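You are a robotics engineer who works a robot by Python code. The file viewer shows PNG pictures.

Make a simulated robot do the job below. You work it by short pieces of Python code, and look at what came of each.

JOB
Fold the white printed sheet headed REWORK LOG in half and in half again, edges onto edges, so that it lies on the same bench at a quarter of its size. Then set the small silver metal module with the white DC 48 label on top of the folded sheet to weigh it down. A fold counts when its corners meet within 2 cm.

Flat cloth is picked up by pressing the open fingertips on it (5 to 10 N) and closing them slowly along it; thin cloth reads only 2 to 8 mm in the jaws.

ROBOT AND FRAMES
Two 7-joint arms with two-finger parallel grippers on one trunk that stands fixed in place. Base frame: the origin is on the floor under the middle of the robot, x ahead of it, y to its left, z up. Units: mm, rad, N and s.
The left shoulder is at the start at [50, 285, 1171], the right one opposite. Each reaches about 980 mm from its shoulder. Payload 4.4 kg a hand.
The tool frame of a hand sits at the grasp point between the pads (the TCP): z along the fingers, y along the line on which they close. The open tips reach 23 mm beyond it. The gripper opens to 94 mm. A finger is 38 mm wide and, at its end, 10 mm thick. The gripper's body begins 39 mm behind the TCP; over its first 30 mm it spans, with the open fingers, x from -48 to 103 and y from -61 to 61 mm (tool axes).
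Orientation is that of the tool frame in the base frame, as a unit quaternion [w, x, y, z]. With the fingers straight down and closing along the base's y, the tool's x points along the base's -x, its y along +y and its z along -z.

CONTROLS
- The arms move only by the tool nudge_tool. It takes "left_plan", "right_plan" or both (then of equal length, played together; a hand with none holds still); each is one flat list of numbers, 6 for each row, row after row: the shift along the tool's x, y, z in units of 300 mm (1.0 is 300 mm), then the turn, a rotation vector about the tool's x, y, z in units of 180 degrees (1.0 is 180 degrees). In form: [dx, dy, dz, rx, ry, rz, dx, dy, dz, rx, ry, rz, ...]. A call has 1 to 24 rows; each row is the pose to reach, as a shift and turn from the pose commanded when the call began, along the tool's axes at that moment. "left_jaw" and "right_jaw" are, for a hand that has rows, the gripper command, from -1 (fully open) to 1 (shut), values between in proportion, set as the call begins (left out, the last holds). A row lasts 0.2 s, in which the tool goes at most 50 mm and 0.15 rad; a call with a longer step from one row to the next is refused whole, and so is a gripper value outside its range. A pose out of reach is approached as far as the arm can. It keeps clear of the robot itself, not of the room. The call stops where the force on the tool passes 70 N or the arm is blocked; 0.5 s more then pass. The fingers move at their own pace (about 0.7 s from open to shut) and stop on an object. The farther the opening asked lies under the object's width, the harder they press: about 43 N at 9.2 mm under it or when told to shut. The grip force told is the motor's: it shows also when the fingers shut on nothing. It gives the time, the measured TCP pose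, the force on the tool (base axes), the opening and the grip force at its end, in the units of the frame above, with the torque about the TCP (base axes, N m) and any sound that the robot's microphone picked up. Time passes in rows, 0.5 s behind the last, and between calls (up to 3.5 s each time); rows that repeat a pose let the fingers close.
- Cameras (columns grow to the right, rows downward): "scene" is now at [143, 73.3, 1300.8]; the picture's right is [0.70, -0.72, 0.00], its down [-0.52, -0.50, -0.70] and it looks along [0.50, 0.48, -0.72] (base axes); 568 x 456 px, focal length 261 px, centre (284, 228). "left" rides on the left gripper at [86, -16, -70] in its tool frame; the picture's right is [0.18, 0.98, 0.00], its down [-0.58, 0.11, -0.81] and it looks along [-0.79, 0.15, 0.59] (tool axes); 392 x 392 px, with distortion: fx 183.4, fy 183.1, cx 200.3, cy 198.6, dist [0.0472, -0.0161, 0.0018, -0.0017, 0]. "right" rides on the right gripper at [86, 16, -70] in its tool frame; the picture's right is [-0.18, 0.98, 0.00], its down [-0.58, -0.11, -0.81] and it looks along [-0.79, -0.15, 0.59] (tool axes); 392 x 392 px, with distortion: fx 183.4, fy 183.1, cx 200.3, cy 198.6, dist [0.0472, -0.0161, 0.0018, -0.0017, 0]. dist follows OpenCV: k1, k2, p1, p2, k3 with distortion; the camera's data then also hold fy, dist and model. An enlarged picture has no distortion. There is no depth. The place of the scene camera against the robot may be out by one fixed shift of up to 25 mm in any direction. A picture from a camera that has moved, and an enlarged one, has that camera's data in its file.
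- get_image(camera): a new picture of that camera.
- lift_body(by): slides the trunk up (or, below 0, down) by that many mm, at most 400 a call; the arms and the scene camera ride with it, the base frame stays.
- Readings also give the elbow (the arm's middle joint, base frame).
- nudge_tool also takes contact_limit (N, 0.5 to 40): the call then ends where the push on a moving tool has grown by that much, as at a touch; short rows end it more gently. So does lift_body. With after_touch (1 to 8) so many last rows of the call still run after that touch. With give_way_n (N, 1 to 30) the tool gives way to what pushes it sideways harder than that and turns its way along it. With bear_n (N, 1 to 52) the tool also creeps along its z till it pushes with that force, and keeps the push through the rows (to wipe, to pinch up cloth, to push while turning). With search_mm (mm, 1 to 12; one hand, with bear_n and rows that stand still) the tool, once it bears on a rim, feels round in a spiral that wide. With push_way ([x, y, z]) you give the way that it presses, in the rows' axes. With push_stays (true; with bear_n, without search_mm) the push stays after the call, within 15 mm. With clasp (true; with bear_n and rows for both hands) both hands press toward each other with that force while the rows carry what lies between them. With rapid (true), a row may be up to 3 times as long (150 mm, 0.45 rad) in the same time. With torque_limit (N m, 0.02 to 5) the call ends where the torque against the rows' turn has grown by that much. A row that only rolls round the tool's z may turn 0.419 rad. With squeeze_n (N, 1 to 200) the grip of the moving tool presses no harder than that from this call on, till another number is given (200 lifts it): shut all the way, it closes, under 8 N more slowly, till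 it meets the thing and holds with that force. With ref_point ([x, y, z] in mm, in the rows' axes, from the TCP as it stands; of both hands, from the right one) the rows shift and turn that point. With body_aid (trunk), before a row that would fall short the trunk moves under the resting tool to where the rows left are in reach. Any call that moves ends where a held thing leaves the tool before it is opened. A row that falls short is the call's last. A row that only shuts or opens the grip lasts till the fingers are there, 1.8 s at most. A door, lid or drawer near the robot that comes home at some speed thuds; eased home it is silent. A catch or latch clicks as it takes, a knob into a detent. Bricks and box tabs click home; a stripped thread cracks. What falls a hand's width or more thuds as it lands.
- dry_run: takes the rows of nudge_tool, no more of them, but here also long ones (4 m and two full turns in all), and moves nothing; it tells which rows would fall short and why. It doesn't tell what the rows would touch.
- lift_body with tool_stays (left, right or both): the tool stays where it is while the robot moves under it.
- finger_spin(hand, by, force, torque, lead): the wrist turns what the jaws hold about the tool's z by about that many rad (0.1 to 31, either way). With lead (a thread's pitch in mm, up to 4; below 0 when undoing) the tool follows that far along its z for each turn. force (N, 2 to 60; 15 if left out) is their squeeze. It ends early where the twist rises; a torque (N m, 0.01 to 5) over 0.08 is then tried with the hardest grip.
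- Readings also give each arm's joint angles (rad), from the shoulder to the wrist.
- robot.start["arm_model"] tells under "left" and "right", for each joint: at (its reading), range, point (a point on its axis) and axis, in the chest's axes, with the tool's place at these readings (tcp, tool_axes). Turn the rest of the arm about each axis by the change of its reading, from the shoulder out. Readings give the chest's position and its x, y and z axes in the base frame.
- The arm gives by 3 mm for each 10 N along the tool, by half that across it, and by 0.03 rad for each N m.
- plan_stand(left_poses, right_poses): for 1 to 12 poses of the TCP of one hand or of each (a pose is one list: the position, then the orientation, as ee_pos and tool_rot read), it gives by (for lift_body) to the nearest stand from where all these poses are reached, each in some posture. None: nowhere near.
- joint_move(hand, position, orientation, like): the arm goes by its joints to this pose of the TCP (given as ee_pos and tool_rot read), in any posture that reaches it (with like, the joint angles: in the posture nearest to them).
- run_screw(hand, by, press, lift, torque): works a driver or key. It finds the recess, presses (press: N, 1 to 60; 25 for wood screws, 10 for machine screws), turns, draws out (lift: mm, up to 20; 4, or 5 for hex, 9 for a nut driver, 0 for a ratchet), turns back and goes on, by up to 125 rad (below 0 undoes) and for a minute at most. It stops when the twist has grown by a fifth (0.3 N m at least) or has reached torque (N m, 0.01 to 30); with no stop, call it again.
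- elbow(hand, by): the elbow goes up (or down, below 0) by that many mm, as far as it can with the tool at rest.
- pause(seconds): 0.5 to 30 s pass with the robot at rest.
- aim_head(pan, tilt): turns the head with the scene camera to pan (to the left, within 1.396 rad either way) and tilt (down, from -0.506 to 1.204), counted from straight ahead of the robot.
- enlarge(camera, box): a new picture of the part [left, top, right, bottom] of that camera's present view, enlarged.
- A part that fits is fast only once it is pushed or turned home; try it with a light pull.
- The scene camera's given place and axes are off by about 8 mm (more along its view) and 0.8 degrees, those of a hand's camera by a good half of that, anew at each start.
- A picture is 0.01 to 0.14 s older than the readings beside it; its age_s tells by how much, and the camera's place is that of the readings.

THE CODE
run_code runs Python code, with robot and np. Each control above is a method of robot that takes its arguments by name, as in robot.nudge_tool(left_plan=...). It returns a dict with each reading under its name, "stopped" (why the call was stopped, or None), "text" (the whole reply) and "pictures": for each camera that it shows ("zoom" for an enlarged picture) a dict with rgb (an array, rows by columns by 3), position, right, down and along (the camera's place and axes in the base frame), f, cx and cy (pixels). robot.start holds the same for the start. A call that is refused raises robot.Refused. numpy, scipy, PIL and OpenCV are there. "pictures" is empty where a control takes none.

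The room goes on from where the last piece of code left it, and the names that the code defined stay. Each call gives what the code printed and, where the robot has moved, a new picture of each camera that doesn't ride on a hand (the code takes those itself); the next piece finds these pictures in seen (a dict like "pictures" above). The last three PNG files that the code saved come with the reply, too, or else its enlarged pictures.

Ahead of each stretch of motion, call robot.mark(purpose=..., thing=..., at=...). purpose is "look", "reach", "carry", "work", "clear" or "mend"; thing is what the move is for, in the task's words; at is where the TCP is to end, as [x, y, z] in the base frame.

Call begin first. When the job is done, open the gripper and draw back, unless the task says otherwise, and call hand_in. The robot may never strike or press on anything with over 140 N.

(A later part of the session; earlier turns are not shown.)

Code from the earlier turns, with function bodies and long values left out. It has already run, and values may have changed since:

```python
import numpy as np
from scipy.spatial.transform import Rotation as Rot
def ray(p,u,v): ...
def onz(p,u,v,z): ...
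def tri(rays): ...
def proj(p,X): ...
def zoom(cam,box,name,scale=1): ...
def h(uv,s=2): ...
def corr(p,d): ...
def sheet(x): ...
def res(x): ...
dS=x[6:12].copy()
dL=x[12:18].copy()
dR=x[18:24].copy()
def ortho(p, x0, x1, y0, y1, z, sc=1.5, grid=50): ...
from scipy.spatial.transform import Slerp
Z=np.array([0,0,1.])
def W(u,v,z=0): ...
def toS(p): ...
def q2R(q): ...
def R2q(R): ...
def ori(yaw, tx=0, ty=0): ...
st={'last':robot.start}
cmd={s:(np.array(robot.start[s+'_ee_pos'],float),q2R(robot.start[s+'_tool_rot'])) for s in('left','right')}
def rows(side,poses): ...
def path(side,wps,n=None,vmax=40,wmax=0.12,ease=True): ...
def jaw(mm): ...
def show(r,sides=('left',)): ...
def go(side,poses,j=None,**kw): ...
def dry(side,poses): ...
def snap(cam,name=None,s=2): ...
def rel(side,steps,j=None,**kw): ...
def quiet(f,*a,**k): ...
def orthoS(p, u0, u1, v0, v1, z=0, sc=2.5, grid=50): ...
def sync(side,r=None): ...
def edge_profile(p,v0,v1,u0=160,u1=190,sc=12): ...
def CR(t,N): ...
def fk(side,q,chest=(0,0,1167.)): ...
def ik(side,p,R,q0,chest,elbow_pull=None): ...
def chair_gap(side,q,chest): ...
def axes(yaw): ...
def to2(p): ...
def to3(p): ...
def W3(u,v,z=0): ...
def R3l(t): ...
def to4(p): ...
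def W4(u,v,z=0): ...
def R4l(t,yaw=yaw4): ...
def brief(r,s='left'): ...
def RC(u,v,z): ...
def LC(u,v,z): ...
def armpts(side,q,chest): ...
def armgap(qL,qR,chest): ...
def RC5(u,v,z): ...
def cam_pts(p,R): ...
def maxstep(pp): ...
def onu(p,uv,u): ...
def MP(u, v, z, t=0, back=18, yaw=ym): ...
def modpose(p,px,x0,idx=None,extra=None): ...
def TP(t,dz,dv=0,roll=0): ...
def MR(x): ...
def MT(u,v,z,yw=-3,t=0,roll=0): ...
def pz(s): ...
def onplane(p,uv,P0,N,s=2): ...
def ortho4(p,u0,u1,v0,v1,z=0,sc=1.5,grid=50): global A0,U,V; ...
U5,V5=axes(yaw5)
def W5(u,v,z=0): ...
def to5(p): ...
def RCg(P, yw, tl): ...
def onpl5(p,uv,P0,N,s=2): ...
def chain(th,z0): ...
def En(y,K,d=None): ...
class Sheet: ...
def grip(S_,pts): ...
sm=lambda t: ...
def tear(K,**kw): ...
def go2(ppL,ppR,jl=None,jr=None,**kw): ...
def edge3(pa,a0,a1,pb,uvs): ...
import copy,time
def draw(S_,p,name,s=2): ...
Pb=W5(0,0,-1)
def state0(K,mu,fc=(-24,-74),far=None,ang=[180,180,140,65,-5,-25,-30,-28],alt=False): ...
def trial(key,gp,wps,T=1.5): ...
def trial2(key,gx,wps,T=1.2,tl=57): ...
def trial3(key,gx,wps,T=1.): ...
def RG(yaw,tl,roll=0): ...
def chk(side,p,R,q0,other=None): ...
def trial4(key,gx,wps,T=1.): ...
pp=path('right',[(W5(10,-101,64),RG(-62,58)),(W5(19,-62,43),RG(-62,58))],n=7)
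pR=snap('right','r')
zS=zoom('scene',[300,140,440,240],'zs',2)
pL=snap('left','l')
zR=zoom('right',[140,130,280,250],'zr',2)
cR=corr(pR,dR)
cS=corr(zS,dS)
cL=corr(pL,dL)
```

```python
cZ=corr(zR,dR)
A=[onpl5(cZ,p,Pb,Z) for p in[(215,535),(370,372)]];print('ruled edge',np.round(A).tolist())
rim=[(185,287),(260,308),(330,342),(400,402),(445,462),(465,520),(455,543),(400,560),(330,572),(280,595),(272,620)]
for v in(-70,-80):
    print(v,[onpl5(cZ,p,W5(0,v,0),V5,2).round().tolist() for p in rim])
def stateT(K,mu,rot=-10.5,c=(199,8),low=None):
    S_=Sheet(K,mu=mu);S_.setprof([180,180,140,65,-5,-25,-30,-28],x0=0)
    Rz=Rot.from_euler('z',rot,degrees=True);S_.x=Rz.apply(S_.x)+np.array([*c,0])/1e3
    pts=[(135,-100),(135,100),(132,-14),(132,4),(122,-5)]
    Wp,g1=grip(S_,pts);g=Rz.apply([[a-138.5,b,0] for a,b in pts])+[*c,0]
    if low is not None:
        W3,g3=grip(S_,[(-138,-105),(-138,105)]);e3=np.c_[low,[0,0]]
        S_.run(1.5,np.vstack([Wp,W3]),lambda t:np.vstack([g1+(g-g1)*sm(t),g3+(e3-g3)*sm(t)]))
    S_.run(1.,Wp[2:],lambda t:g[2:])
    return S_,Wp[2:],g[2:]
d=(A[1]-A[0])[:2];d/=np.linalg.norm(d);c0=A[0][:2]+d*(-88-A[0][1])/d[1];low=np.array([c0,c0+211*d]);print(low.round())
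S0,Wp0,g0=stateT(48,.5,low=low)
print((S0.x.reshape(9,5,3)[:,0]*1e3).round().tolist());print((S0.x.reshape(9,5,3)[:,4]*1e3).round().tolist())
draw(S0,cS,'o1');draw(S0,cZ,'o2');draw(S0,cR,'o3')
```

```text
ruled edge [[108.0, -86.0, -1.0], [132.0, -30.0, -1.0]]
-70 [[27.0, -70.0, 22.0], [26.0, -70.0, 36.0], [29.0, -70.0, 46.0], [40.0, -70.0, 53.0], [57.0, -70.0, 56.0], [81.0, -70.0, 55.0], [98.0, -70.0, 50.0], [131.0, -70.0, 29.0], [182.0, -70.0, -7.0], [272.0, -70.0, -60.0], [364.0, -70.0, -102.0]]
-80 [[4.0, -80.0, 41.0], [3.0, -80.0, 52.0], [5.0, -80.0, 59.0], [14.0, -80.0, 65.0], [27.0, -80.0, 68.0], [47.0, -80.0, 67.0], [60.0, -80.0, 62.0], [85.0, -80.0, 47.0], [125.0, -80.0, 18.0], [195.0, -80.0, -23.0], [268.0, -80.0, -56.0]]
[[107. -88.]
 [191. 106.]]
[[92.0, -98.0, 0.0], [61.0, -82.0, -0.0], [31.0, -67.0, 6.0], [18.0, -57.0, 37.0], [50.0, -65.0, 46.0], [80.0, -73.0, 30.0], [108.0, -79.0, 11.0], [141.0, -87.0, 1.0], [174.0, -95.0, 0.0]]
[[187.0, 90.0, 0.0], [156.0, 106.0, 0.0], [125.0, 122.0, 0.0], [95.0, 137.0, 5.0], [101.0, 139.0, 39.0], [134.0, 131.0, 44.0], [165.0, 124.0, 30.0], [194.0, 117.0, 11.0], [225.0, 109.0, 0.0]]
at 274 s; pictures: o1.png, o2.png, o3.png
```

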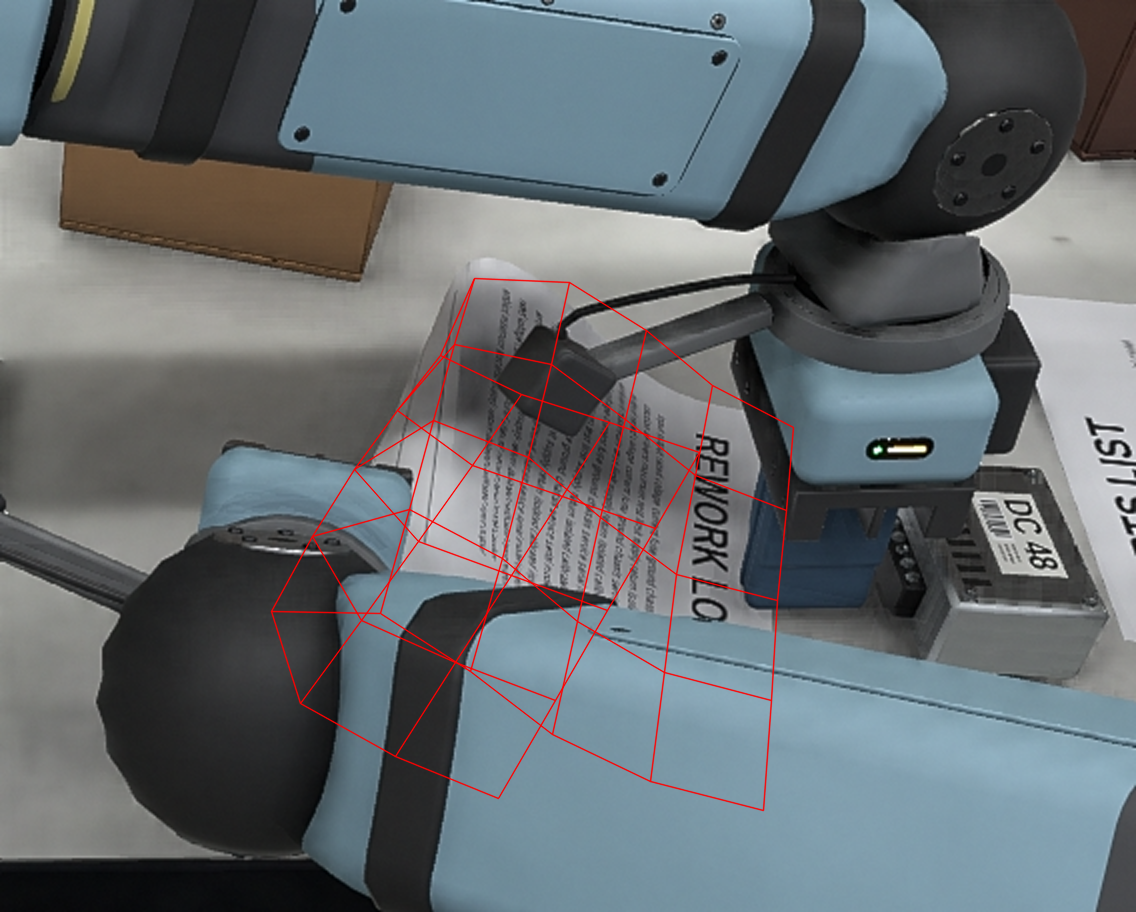

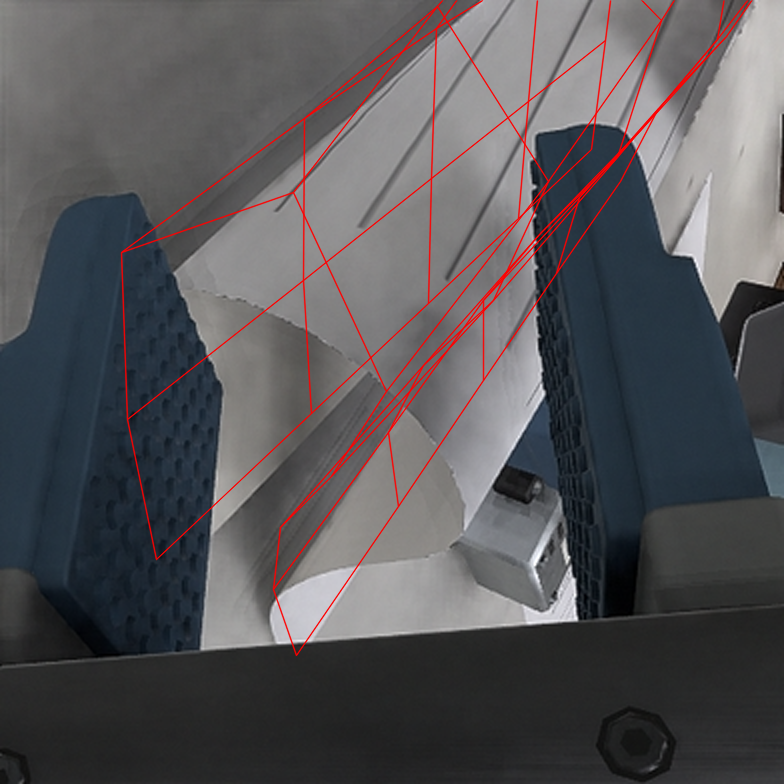

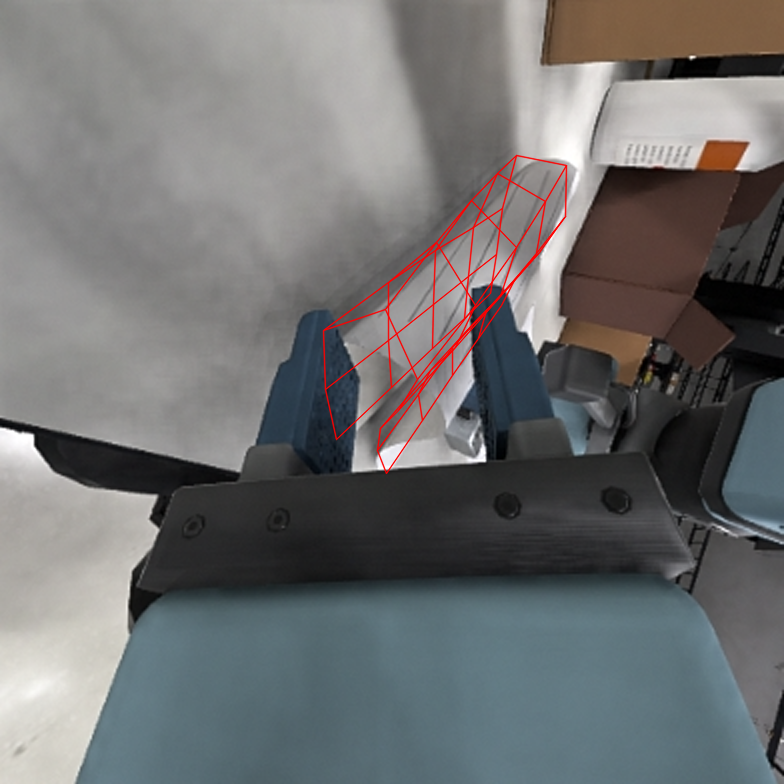

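```python
statesT={}
for K,mu in((36,.5),(48,.3),(48,.6),(56,.6)):
    S0,Wp0,g0=stateT(K,mu,low=low+[[12,0],[0,0]]);statesT[K,mu]=(S0,Wp0,g0);print(K,mu,S0.prof(0))
def trial5(key,gx,wps,T=1.,rel=True):
    S0,Wp0,g0=statesT[key];S_=copy.deepcopy(S0)
    pts=[(gx-15,-103),(gx+15,-103),(gx,-78)]
    W2,g2=grip(S_,pts);out=[];cur=g2
    for i,e in enumerate(wps):
        p,yw_,roll,tl=np.array(e[:3],float),*e[3:6]
        loc=Rot.from_euler('y',roll,degrees=True).apply([[-15,0,0],[15,0,0],[0,25,0]])
        nx=p+(Rot.from_euler('z',yw_,degrees=True)*Rot.from_euler('x',tl-90,degrees=True)).apply(loc)
        if i==0: S_.run(T,np.vstack([Wp0,W2]),lambda t:np.vstack([g0,cur+(nx-cur)*sm(t)]))
        else: S_.run(T*1.5,W2,lambda t:cur+(nx-cur)*sm(t));S_.run(.4,W2,lambda t:nx)
        cur=nx
        out.append((S_.x[[0,4,40,44]]*1e3).round().astype(int).tolist())
    return out,S_
for key in statesT:
    for top in((60,-70,120,-10,0,70),(60,-60,170,-10,0,70),(60,-60,150,-10,30,70)):
        o,S_=trial5(key,0,[(62,-70,50,-17,0,58),top,(60,-100,30,0,0,55)]);print(key,top,'\n   ',o[1],'\n   ',o[2])
```

```text
36 0.5 [(102, 0), (70, 0), (39, 2), (18, 28), (49, 41), (80, 26), (109, 9), (141, 0), (175, 0)]
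48 0.3 [(74, 0), (45, 0), (18, 13), (20, 46), (54, 49), (83, 31), (110, 11), (143, 0), (176, 0)]
48 0.6 [(103, 0), (71, 0), (40, 4), (21, 30), (51, 46), (81, 31), (109, 12), (142, 1), (175, 0)]
56 0.6 [(99, 0), (68, 0), (37, 5), (21, 34), (52, 48), (82, 33), (110, 13), (142, 2), (175, 0)]
(36, 0.5) (60, -70, 120, -10, 0, 70) 
    [[26, -122, 39], [159, 34, 0], [159, -116, 46], [217, 82, 0]] 
    [[21, -126, 0], [154, 38, 0], [191, -126, 21], [229, 77, 0]]
(36, 0.5) (60, -60, 170, -10, 0, 70) 
    [[4, -124, 96], [132, 8, 0], [142, -122, 91], [199, 62, 5]] 
    [[-41, -113, 0], [131, 8, 0], [194, -117, 21], [217, 88, 0]]
(36, 0.5) (60, -60, 150, -10, 30, 70) 
    [[-2, -115, 97], [123, 17, 0], [144, -115, 56], [203, 80, 0]] 
    [[-48, -107, 8], [116, 25, 0], [193, -120, 21], [219, 85, 0]]
(48, 0.3) (60, -70, 120, -10, 0, 70) 
    [[21, -122, 40], [160, 28, 0], [163, -115, 50], [216, 83, 0]] 
    [[22, -127, 0], [151, 40, 0], [193, -123, 22], [226, 80, 0]]
(48, 0.3) (60, -60, 170, -10, 0, 70) 
    [[-1, -121, 97], [130, 6, 0], [155, -118, 100], [209, 69, 18]] 
    [[0, -124, 0], [131, 42, 0], [194, -119, 22], [219, 85, 0]]
(48, 0.3) (60, -60, 150, -10, 30, 70) 
    [[-15, -108, 99], [112, 19, 0], [147, -114, 59], [202, 81, 0]] 
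    [[-37, -105, 8], [90, 62, 0], [194, -119, 22], [220, 85, 0]]
(48, 0.6) (60, -70, 120, -10, 0, 70) 
    [[27, -121, 39], [159, 35, 0], [162, -115, 49], [215, 83, 0]] 
    [[22, -125, 0], [154, 40, 0], [192, -126, 22], [230, 77, 0]]
(48, 0.6) (60, -60, 170, -10, 0, 70) 
    [[5, -122, 95], [133, 11, 0], [155, -118, 99], [209, 70, 20]] 
    [[-36, -117, 1], [131, 11, 0], [195, -115, 21], [214, 90, 0]]
(48, 0.6) (60, -60, 150, -10, 30, 70) 
    [[-4, -112, 97], [122, 20, 0], [146, -115, 58], [203, 80, 0]] 
    [[-47, -108, 12], [116, 23, 0], [194, -119, 22], [220, 86, 0]]
(56, 0.6) (60, -70, 120, -10, 0, 70) 
    [[26, -120, 39], [159, 35, 0], [166, -114, 52], [217, 84, 4]] 
    [[21, -125, 0], [153, 40, 0], [192, -126, 22], [230, 77, 0]]
(56, 0.6) (60, -60, 170, -10, 0, 70) 
    [[4, -121, 94], [132, 12, 0], [162, -115, 105], [214, 74, 28]] 
    [[-35, -119, 3], [131, 11, 0], [195, -115, 21], [214, 90, 0]]
(56, 0.6) (60, -60, 150, -10, 30, 70) 
    [[-6, -110, 97], [121, 21, 0], [148, -114, 60], [203, 80, 0]] 
    [[-46, -107, 15], [113, 27, 0], [194, -119, 22], [220, 85, 0]]
at 274 s; pictures: none, as the robot has not moved
```

```python
F5=np.c_[U5,V5,Z]
def R5(R): return F5.T@R.as_matrix()
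def boxes_ext(S_,posefn,samples,mu=.8,k=25):
    Ws=np.array([S_.w(*p) for p in samples])
    def ext(s,t):
        X=Ws@s.x*1e3;V=Ws@s.v*1e3;Ft=np.zeros_like(X)
        p,M,op,vel=posefn(t)
        for sg in(-1,1):
            c=np.array([0,sg*(op/2+5.5),-8]);hs=np.array([19,5.5,31])-2.
            L=(X-p)@M-c;q=np.abs(L)-hs;qp=np.maximum(q,0);d=np.linalg.norm(qp,axis=1)+np.minimum(q.max(1),0)-2.5
            m=d<0
            if m.any():
                n=qp[m]*np.sign(L[m]);ins=np.linalg.norm(n,axis=1)<1e-9
                if ins.any(): ax=q[m][ins].argmax(1);n[ins]=np.eye(3)[ax]*np.sign(L[m][ins])
                n=(n/np.linalg.norm(n,axis=1)[:,None])@M.T;fn=-d[m]*1e-3*k
                vr=V[m]-vel;vt=vr-(vr*n).sum(1)[:,None]*n
                Ft[m]+=n*fn[:,None]-mu*fn[:,None]*vt/(np.linalg.norm(vt,axis=1)[:,None]+15)
        return Ws.T@Ft
    return ext
smp=[(a,b) for a in np.arange(-138,70,9.) for b in(-105,-96,-87,-78,-69,-60)]
def sweep(key,wps,op=50,T=1.):
    S0,Wp0,g0=statesT[key];S_=copy.deepcopy(S0)
    for (a,Ra),(b,Rb) in zip(wps[:-1],wps[1:]):
        a=np.array(a,float);b=np.array(b,float);sl=Slerp([0,1],Rot.concatenate([Ra,Rb]));Ms=[R5(sl(t)) for t in np.linspace(0,1,41)]
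        S_.run(T,Wp0,lambda t:g0,ext=boxes_ext(S_,lambda t:(a+(b-a)*t,Ms[int(t*40)],op,(b-a)/T),smp))
        E=(S_.x.reshape(9,5,3)[:6,0]*1e3);print('  ',b,'edge',E.round().astype(int).tolist(),'tool',((E-b)@Ms[-1]).round().astype(int).tolist(),'far',(S_.x[4]*1e3).round())
    return S_
t0=time.time()
for key in((48,.6),):
    Sx=sweep(key,[((35,-100,75),RG(-70,58)),((52,-52,45),RG(-70,58)),((20,-38,44),RG(-70,58)),((-8,-28,43),RG(-70,58))])
print(time.time()-t0)
```

```text
[ 52. -52.  45.] edge [[102, -98, 0], [71, -83, 0], [39, -69, 0], [17, -57, 23], [47, -65, 37], [79, -73, 26]] tool [[-62, -53, 1], [-28, -51, 4], [7, -49, 7], [32, -27, -2], [0, -14, -8], [-32, -22, 1]] far [190.  94.   0.]
   [ 20. -38.  44.] edge [[76, -93, 0], [47, -74, 0], [18, -54, 0], [8, -44, 31], [40, -55, 33], [71, -65, 20]] tool [[-71, -56, -6], [-37, -51, 2], [-4, -46, 10], [10, -16, -1], [-25, -15, -2], [-57, -25, 5]] far [194.  81.   0.]
   [ -8. -28.  43.] edge [[75, -93, 0], [46, -73, 0], [19, -54, 8], [14, -46, 41], [46, -57, 47], [76, -66, 31]] tool [[-100, -55, -7], [-66, -50, 1], [-34, -38, 5], [-26, -7, -7], [-60, -2, -10], [-91, -15, -1]] far [194.  81.   0.]
3.804476737976074
at 274 s; pictures: none, as the robot has not moved
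```

```python
ch=np.array(st['last']['chest position']);qR=np.array(st['last']['right_joint angles']);qL=np.array(st['last']['left_joint angles'])
for yw_ in(-66,-74):
  for tl_ in(52,58):
    q=qR;print(yw_,tl_)
    for P in [W5(48,-92,72),W5(64,-52,49),W5(25,-36,47),W5(-8,-28,46)]:
        q=chk('right',P,RG(yw_,tl_),q)
```

```text
-66 52
[ 48. -92.  72.] err 0.0 chair 109.0 arms 147.0 q [ 1.42 -0.31 -1.88  1.24 -2.6   1.07 -0.01] wrist [  15. -215.  172.]
[ 64. -52.  49.] err 0.0 chair 88.0 arms 140.0 q [ 1.37 -0.36 -1.9   1.04 -2.58  0.95 -0.08] wrist [  31. -175.  149.]
[ 25. -36.  47.] err 7.8 chair 87.0 arms 136.0 q [ 1.12 -0.4  -1.57  0.96 -2.86  1.01 -0.33] wrist [   0. -167.  146.]
[ -8. -28.  46.] err 26.6 chair 94.0 arms 141.0 q [ 1.12 -0.4  -1.59  0.99 -2.86  0.98 -0.3 ] wrist [ -12. -177.  145.]
-66 58
[ 48. -92.  72.] err 0.0 chair 106.0 arms 151.0 q [ 1.41 -0.31 -1.91  1.26 -2.73  1.08  0.09] wrist [  12. -225.  158.]
[ 64. -52.  49.] err 0.0 chair 84.0 arms 148.0 q [ 1.36 -0.36 -1.93  1.06 -2.73  0.95  0.04] wrist [  28. -185.  135.]
[ 25. -36.  47.] err 7.0 chair 89.0 arms 144.0 q [ 1.21 -0.4  -1.73  0.97 -2.86  0.97 -0.14] wrist [  -2. -174.  135.]
[ -8. -28.  46.] err 25.7 chair 95.0 arms 146.0 q [ 1.19 -0.4  -1.7   1.   -2.86  0.94 -0.17] wrist [ -12. -181.  139.]
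-74 52
[ 48. -92.  72.] err 0.0 chair 116.0 arms 146.0 q [ 1.4  -0.34 -1.87  1.19 -2.6   1.19  0.06] wrist [  -2. -210.  172.]
[ 64. -52.  49.] err 0.0 chair 96.0 arms 137.0 q [ 1.35 -0.4  -1.88  0.99 -2.59  1.06 -0.01] wrist [  14. -170.  149.]
[ 25. -36.  47.] err 17.5 chair 91.0 arms 138.0 q [ 1.14 -0.4  -1.6   0.97 -2.86  1.09 -0.2 ] wrist [  -5. -172.  147.]
[ -8. -28.  46.] err 36.0 chair 97.0 arms 143.0 q [ 1.14 -0.4  -1.61  1.01 -2.86  1.06 -0.18] wrist [ -16. -181.  147.]
-74 58
[ 48. -92.  72.] err 0.0 chair 114.0 arms 151.0 q [ 1.39 -0.35 -1.9   1.21 -2.72  1.2   0.14] wrist [  -6. -218.  158.]
[ 64. -52.  49.] err 0.0 chair 93.0 arms 147.0 q [ 1.34 -0.4  -1.92  1.01 -2.72  1.07  0.09] wrist [  10. -178.  135.]
[ 25. -36.  47.] err 17.7 chair 93.0 arms 145.0 q [ 1.21 -0.4  -1.73  0.99 -2.86  1.06 -0.06] wrist [  -7. -178.  138.]
[ -8. -28.  46.] err 36.2 chair 99.0 arms 146.0 q [ 1.2  -0.4  -1.71  1.02 -2.86  1.04 -0.08] wrist [ -17. -185.  142.]
at 274 s; pictures: none, as the robot has not moved
```

```python
for yw_ in(-66,-74):
  for tl_ in(52,58):
    q=qR;print(yw_,tl_)
    for P in [W5(68,-125,68),W5(86,-85,49),W5(35,-80,47),W5(-5,-74,46)]:
        q=chk('right',P,RG(yw_,tl_),q)
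print(to5(st['last']['left_ee_pos']),st['last']['left_force'],st['last']['left_still pressing with'])
```

```text
-66 52
[  68. -125.   68.] err 0.0 chair 104.0 arms 171.0 q [ 1.43 -0.22 -1.9   1.38 -2.63  1.11  0.05] wrist [  35. -248.  168.]
[ 86. -85.  49.] err 0.0 chair 77.0 arms 161.0 q [ 1.4  -0.26 -1.91  1.21 -2.61  0.99 -0.01] wrist [  53. -208.  149.]
[ 35. -80.  47.] err 0.0 chair 104.0 arms 159.0 q [ 1.37 -0.36 -1.91  1.14 -2.61  1.03 -0.01] wrist [   2. -203.  147.]
[ -5. -74.  46.] err 1.7 chair 109.0 arms 157.0 q [ 1.12 -0.4  -1.63  1.07 -2.86  1.12 -0.24] wrist [ -36. -199.  146.]
-66 58
[  68. -125.   68.] err 0.0 chair 101.0 arms 172.0 q [ 1.42 -0.22 -1.92  1.4  -2.77  1.12  0.13] wrist [  32. -258.  154.]
[ 86. -85.  49.] err 0.0 chair 74.0 arms 165.0 q [ 1.39 -0.26 -1.94  1.23 -2.76  1.01  0.09] wrist [  50. -218.  135.]
[ 35. -80.  47.] err 0.0 chair 100.0 arms 166.0 q [ 1.36 -0.36 -1.93  1.16 -2.75  1.04  0.09] wrist [  -1. -213.  133.]
[ -5. -74.  46.] err 3.3 chair 110.0 arms 165.0 q [ 1.22 -0.4  -1.79  1.09 -2.86  1.08 -0.04] wrist [ -36. -209.  133.]
-74 52
[  68. -125.   68.] err 0.0 chair 110.0 arms 171.0 q [ 1.41 -0.26 -1.88  1.35 -2.62  1.23  0.12] wrist [  18. -243.  168.]
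[ 86. -85.  49.] err 0.0 chair 85.0 arms 159.0 q [ 1.38 -0.3  -1.89  1.17 -2.62  1.12  0.05] wrist [  36. -203.  149.]
[ 35. -80.  47.] err 0.0 chair 111.0 arms 157.0 q [ 1.35 -0.4  -1.9   1.09 -2.61  1.14  0.06] wrist [ -15. -198.  147.]
[ -5. -74.  46.] err 12.1 chair 112.0 arms 159.0 q [ 1.14 -0.4  -1.65  1.08 -2.86  1.2  -0.13] wrist [ -40. -203.  147.]
-74 58
[  68. -125.   68.] err 0.0 chair 108.0 arms 172.0 q [ 1.4  -0.26 -1.91  1.36 -2.75  1.25  0.19] wrist [  14. -251.  154.]
[ 86. -85.  49.] err 0.0 chair 82.0 arms 165.0 q [ 1.37 -0.3  -1.93  1.19 -2.74  1.13  0.14] wrist [  32. -211.  135.]
[ 35. -80.  47.] err 0.0 chair 109.0 arms 165.0 q [ 1.34 -0.4  -1.93  1.11 -2.74  1.16  0.14] wrist [ -19. -206.  133.]
[ -5. -74.  46.] err 13.8 chair 113.0 arms 165.0 q [ 1.21 -0.4  -1.77  1.1  -2.86  1.18  0.01] wrist [ -40. -211.  137.]
[199.97658869   2.65382141  24.6       ] [0.2, 0.5, 6.4] 6
at 274 s; pictures: none, as the robot has not moved
```

```python
R_=RG(-73,57);Pin=W5(70,-54,49);zt=R_.apply([0,0,1])
pp=path('right',[(W5(27,-100,72),RG(-67,57)),(Pin-56*zt,R_),(Pin-28*zt,R_),(Pin,R_)],n=10)
for p_,r_ in pp[3::2]: chk('right',p_,r_,qR)
robot.mark(purpose='mend',thing='REWORK LOG sheet: hook its curl to unroll it',at=Pin.round().tolist())
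quiet(go,'right',pp,jaw(60))
pR=snap('right','r');zS=zoom('scene',[300,140,440,240],'zs',2)
```

```text
[  40. -102.   77.] err 0.0 chair 119.0 arms 152.0 q [ 1.41 -0.32 -1.9   1.27 -2.7   1.17  0.11] wrist [  -4. -231.  165.]
[ 56. -90.  75.] err 0.0 chair 111.0 arms 146.0 q [ 1.4  -0.33 -1.89  1.22 -2.69  1.17  0.11] wrist [   5. -216.  164.]
[ 65. -66.  58.] err 0.0 chair 96.0 arms 147.0 q [ 1.37 -0.36 -1.91  1.1  -2.7   1.1   0.09] wrist [  14. -192.  146.]
[ 70. -54.  49.] err 0.0 chair 89.0 arms 147.0 q [ 1.35 -0.38 -1.91  1.03 -2.7   1.05  0.07] wrist [  19. -180.  137.]
>> right uvz [ 52.9 -70.   47.1] F [0.36 0.01 0.  ] T [0.004 0.028 0.05 ] open 60.2 0.1 stop None elbow z 1107.2
at 276 s; pictures: scene, r.png, zs.png
```

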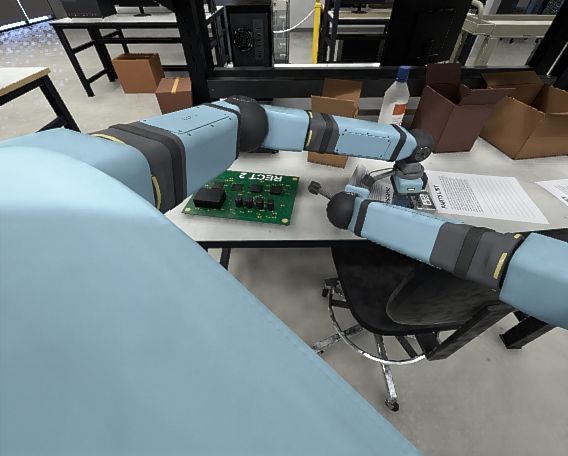

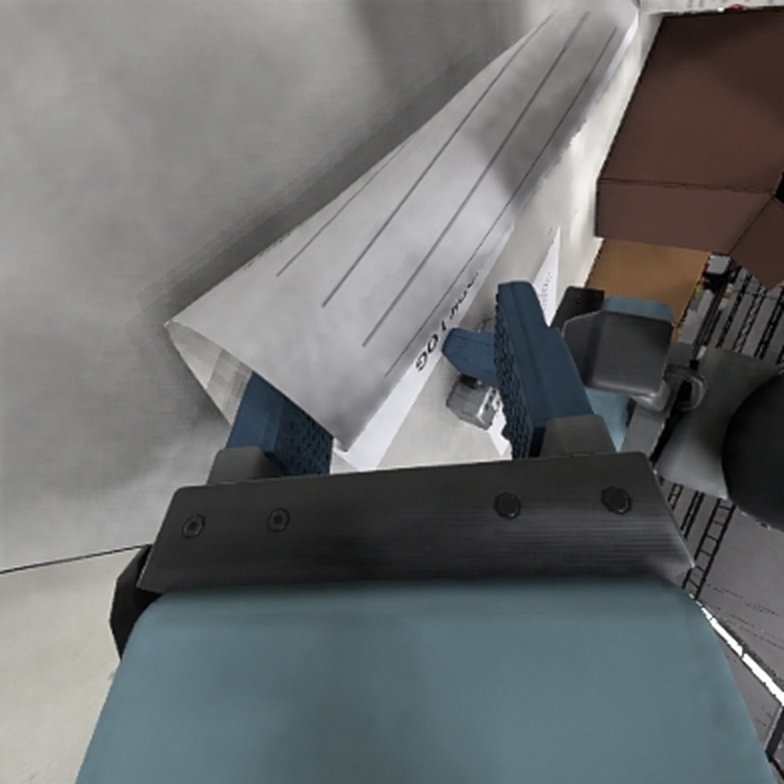

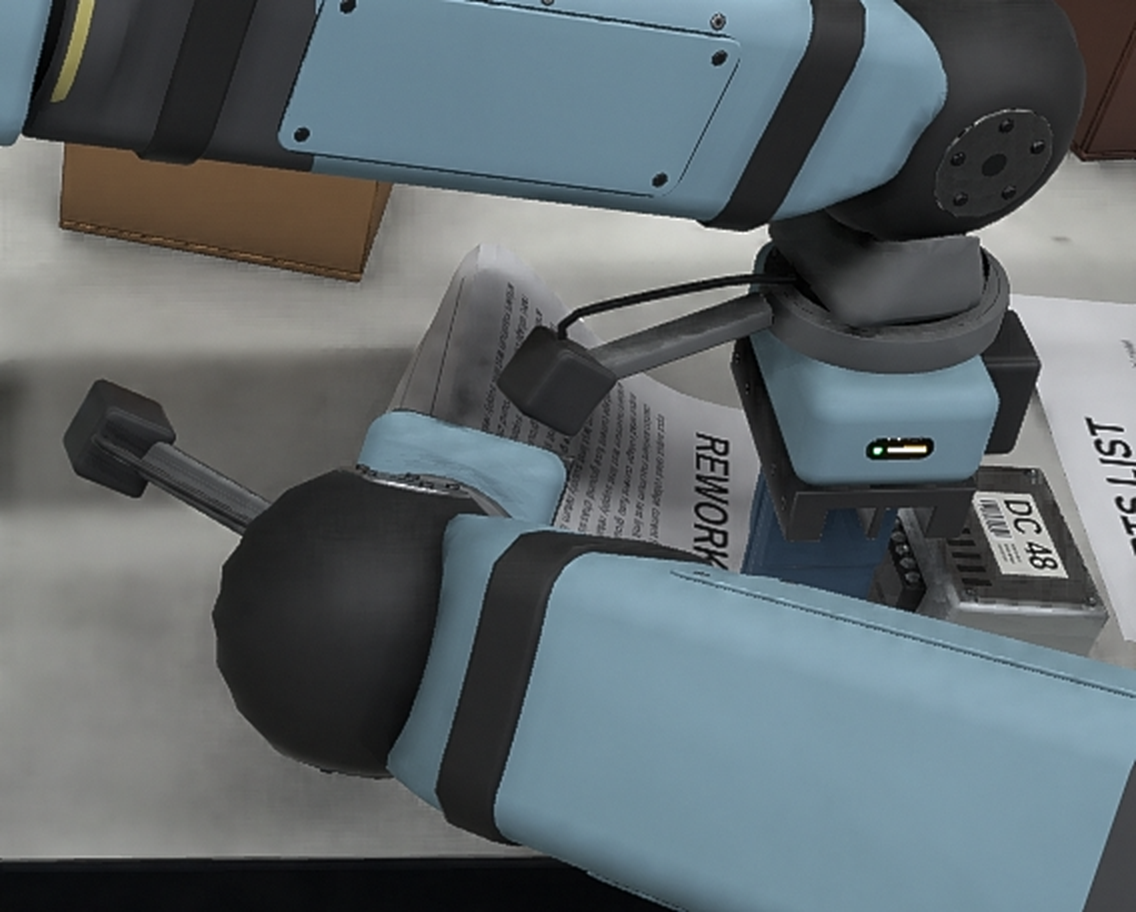

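```python
sync('left');sync('right')
C=W5(186,3,0)
def turnL(deg,n,shift=np.zeros(3)):
    p0,R0_=cmd['left'];out=[]
    for t in np.linspace(0,1,n+1)[1:]:
        Rz=Rot.from_euler('z',deg*sm(t),degrees=True);out.append((C+Rz.apply(p0-C)+shift*sm(t),Rz*R0_))
    return out
def lin(side,P,R,n):
    p0,R0_=cmd[side];sl=Slerp([0,1],Rot.concatenate([R0_,R]));return [(p0+(P-p0)*sm(t),sl(sm(t))) for t in np.linspace(0,1,n+1)[1:]]
robot.mark(purpose='mend',thing='REWORK LOG sheet: unroll its curl',at=W5(30,-62,48).round().tolist())
r=go2(turnL(10,7),lin('right',W5(30,-62,48),RG(-66,57),7))
pR=snap('right','r');zS=zoom('scene',[300,140,440,240],'zs',2);pL=snap('left','l')
```

```text
>> left uvz [193.4 -46.9  23.5] F [-4.77 -0.75  6.1 ] T [ 0.025  0.204 -0.04 ] open 0.1 33.2 stop None elbow z 1107.8
>> right uvz [ 16.  -68.5  48.4] F [ 5.93 -0.51  3.4 ] T [ 0.143 -0.18  -0.02 ] open 59.4 0.0 stop None elbow z 1109.6
at 278 s; pictures: scene, r.png, zs.png, l.png
```

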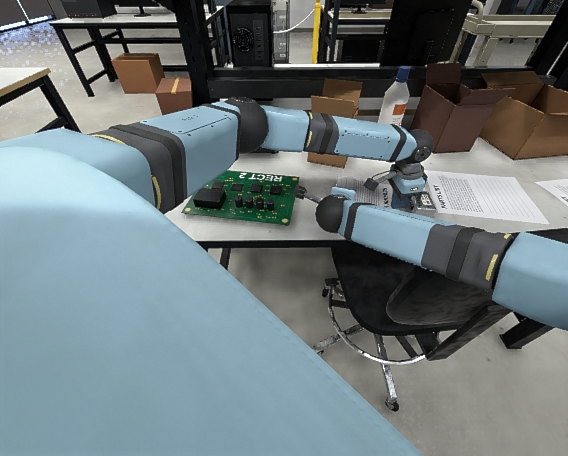

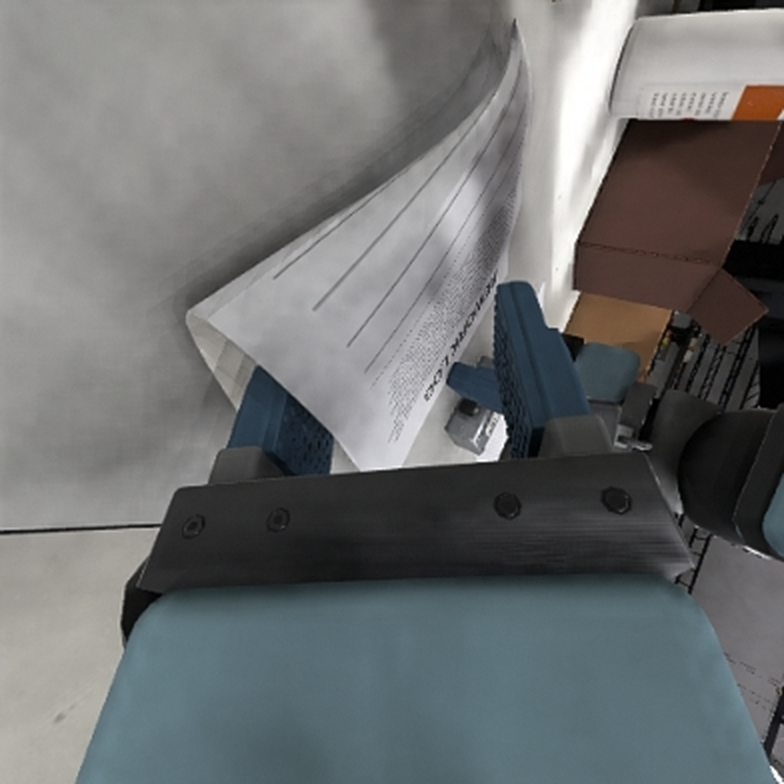

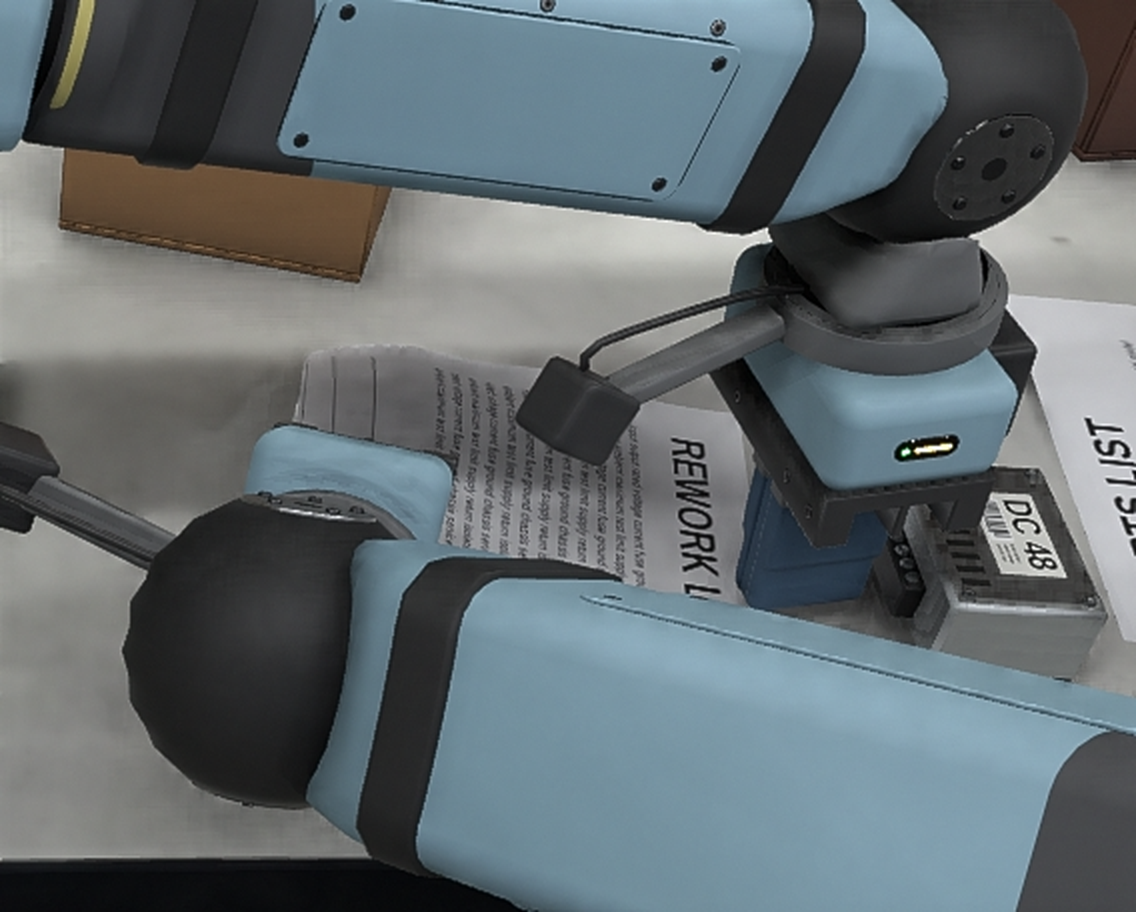

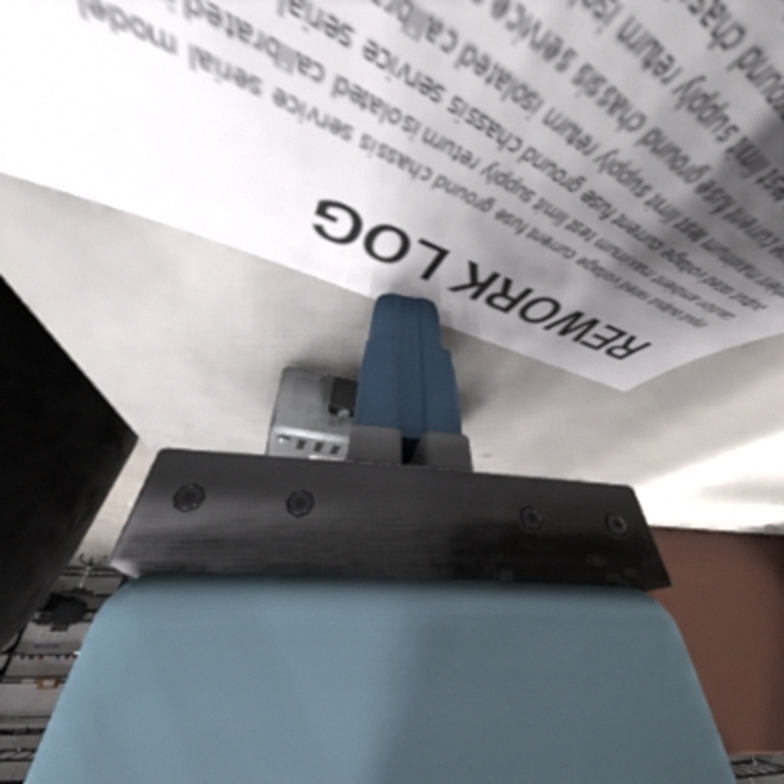

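```python
cL=corr(pL,dL);cR=corr(pR,dR);cS=corr(zS,dS)
print('text edge',[onpl5(cL,p,Pb,Z).round().tolist() for p in[(3,174),(200,232),(372,291),(445,324),(625,389)]])
print('far crease',onpl5(cS,(305,358),W5(0,0,12),Z).round(),onpl5(cR,(515,18),W5(0,0,12),Z).round(),'front apex',onpl5(cR,(187,312),W5(0,0,12),Z).round())
print(to5(st['last']['left_ee_pos']),to5(st['last']['right_ee_pos']))
robot.mark(purpose='mend',thing='REWORK LOG sheet: unroll its curl',at=W5(30,-62,58).round().tolist())
quiet(go,'right',path('right',[(W5(35,-62,53),RG(-66,57)),(W5(31,-62,59),RG(-66,57))],n=3))
brief(st['last'],'left')
pR=snap('right','r');zS=zoom('scene',[300,140,440,240],'zs',2)
```

```text
text edge [[190.0, -94.0, -1.0], [190.0, -54.0, -1.0], [193.0, -6.0, -1.0], [198.0, 21.0, -1.0], [207.0, 111.0, -1.0]]
far crease [ 41. 121.  12.] [ 36. 110.  12.] front apex [ -9. -77.  12.]
[198.97390257   4.75254019  23.5       ] [ 33.21778803 -62.01264905  48.4       ]
>> right uvz [ 12.8 -68.3  57.1] F [ 0.6   0.19 -0.6 ] T [-0.014  0.002  0.   ] open 60.2 0.0 stop None elbow z 1114.5
>> left uvz [194.4 -45.1  24.1] F [ 0.21 -0.46  5.5 ] T [-0.007  0.094  0.02 ] open 0.1 33.1 stop None elbow z 1109.2
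at 279 s; pictures: scene, r.png, zs.png
```

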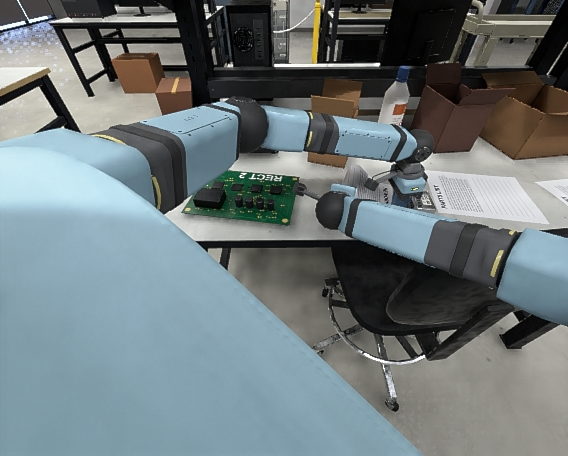

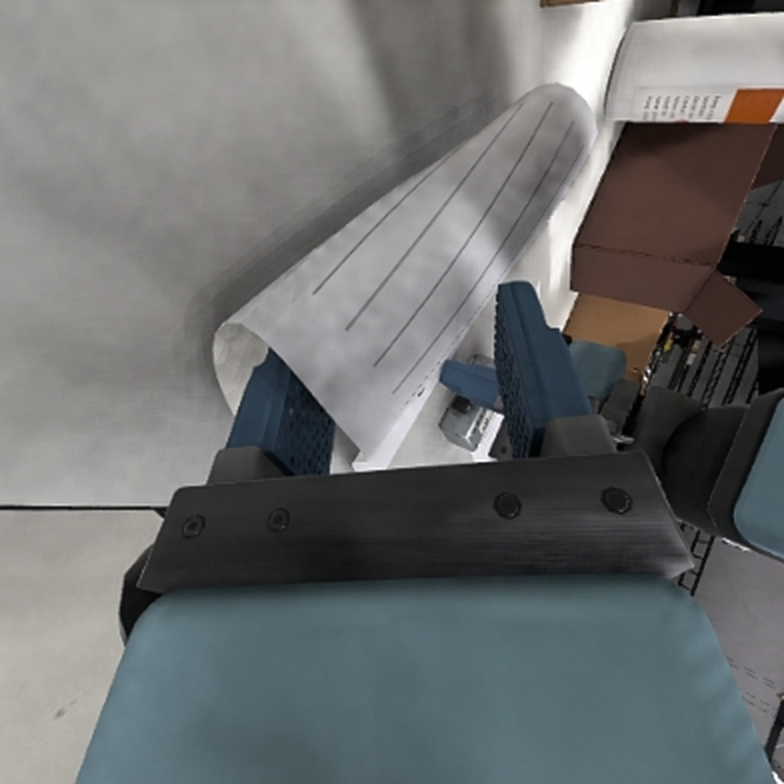

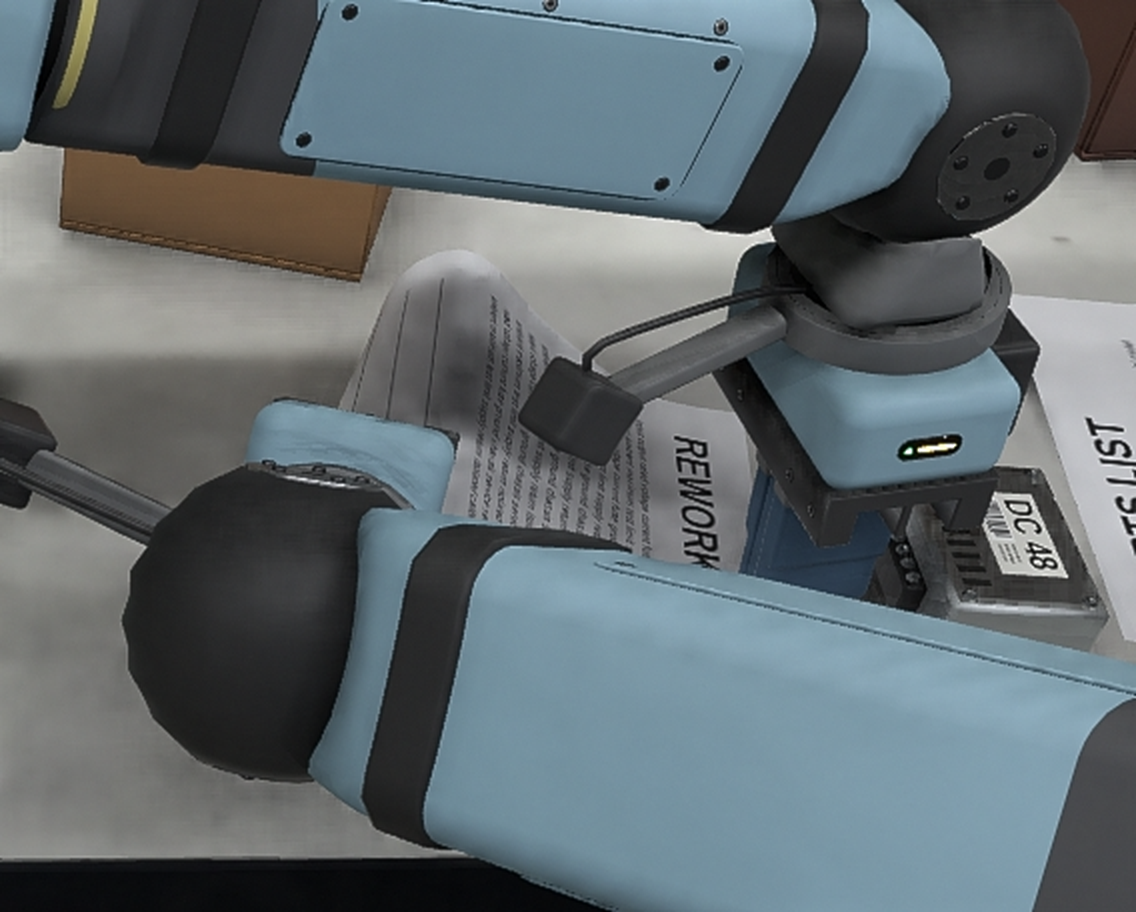

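```python
qR=np.array(st['last']['right_joint angles']);qL=np.array(st['last']['left_joint angles']);ch=np.array(st['last']['chest position'])
chk('right',W5(-2,-68,56),RG(-60,57),qR)
robot.mark(purpose='mend',thing='REWORK LOG sheet: unroll its curl',at=W5(-2,-68,56).round().tolist())
r=go2(turnL(8,7),lin('right',W5(-2,-68,56),RG(-60,57),7))
pR=snap('right','r');zS=zoom('scene',[300,140,440,240],'zs',2);pL=snap('left','l')
```

```text
[ -2. -68.  56.] err 0.0 chair 112.0 arms 151.0 q [ 1.32 -0.4  -1.87  1.1  -2.75  0.97 -0.05] wrist [ -23. -202.  144.]
>> left uvz [192.6 -44.1  23.7] F [0.48 1.21 7.2 ] T [0.034 0.123 0.   ] open 0.1 34.0 stop None elbow z 1104.7
>> right uvz [-19.3 -65.4  55.8] F [ 0.38  0.15 -0.2 ] T [0.046 0.021 0.01 ] open 60.2 0.2 stop None elbow z 1107.6
at 281 s; pictures: scene, r.png, zs.png, l.png
```

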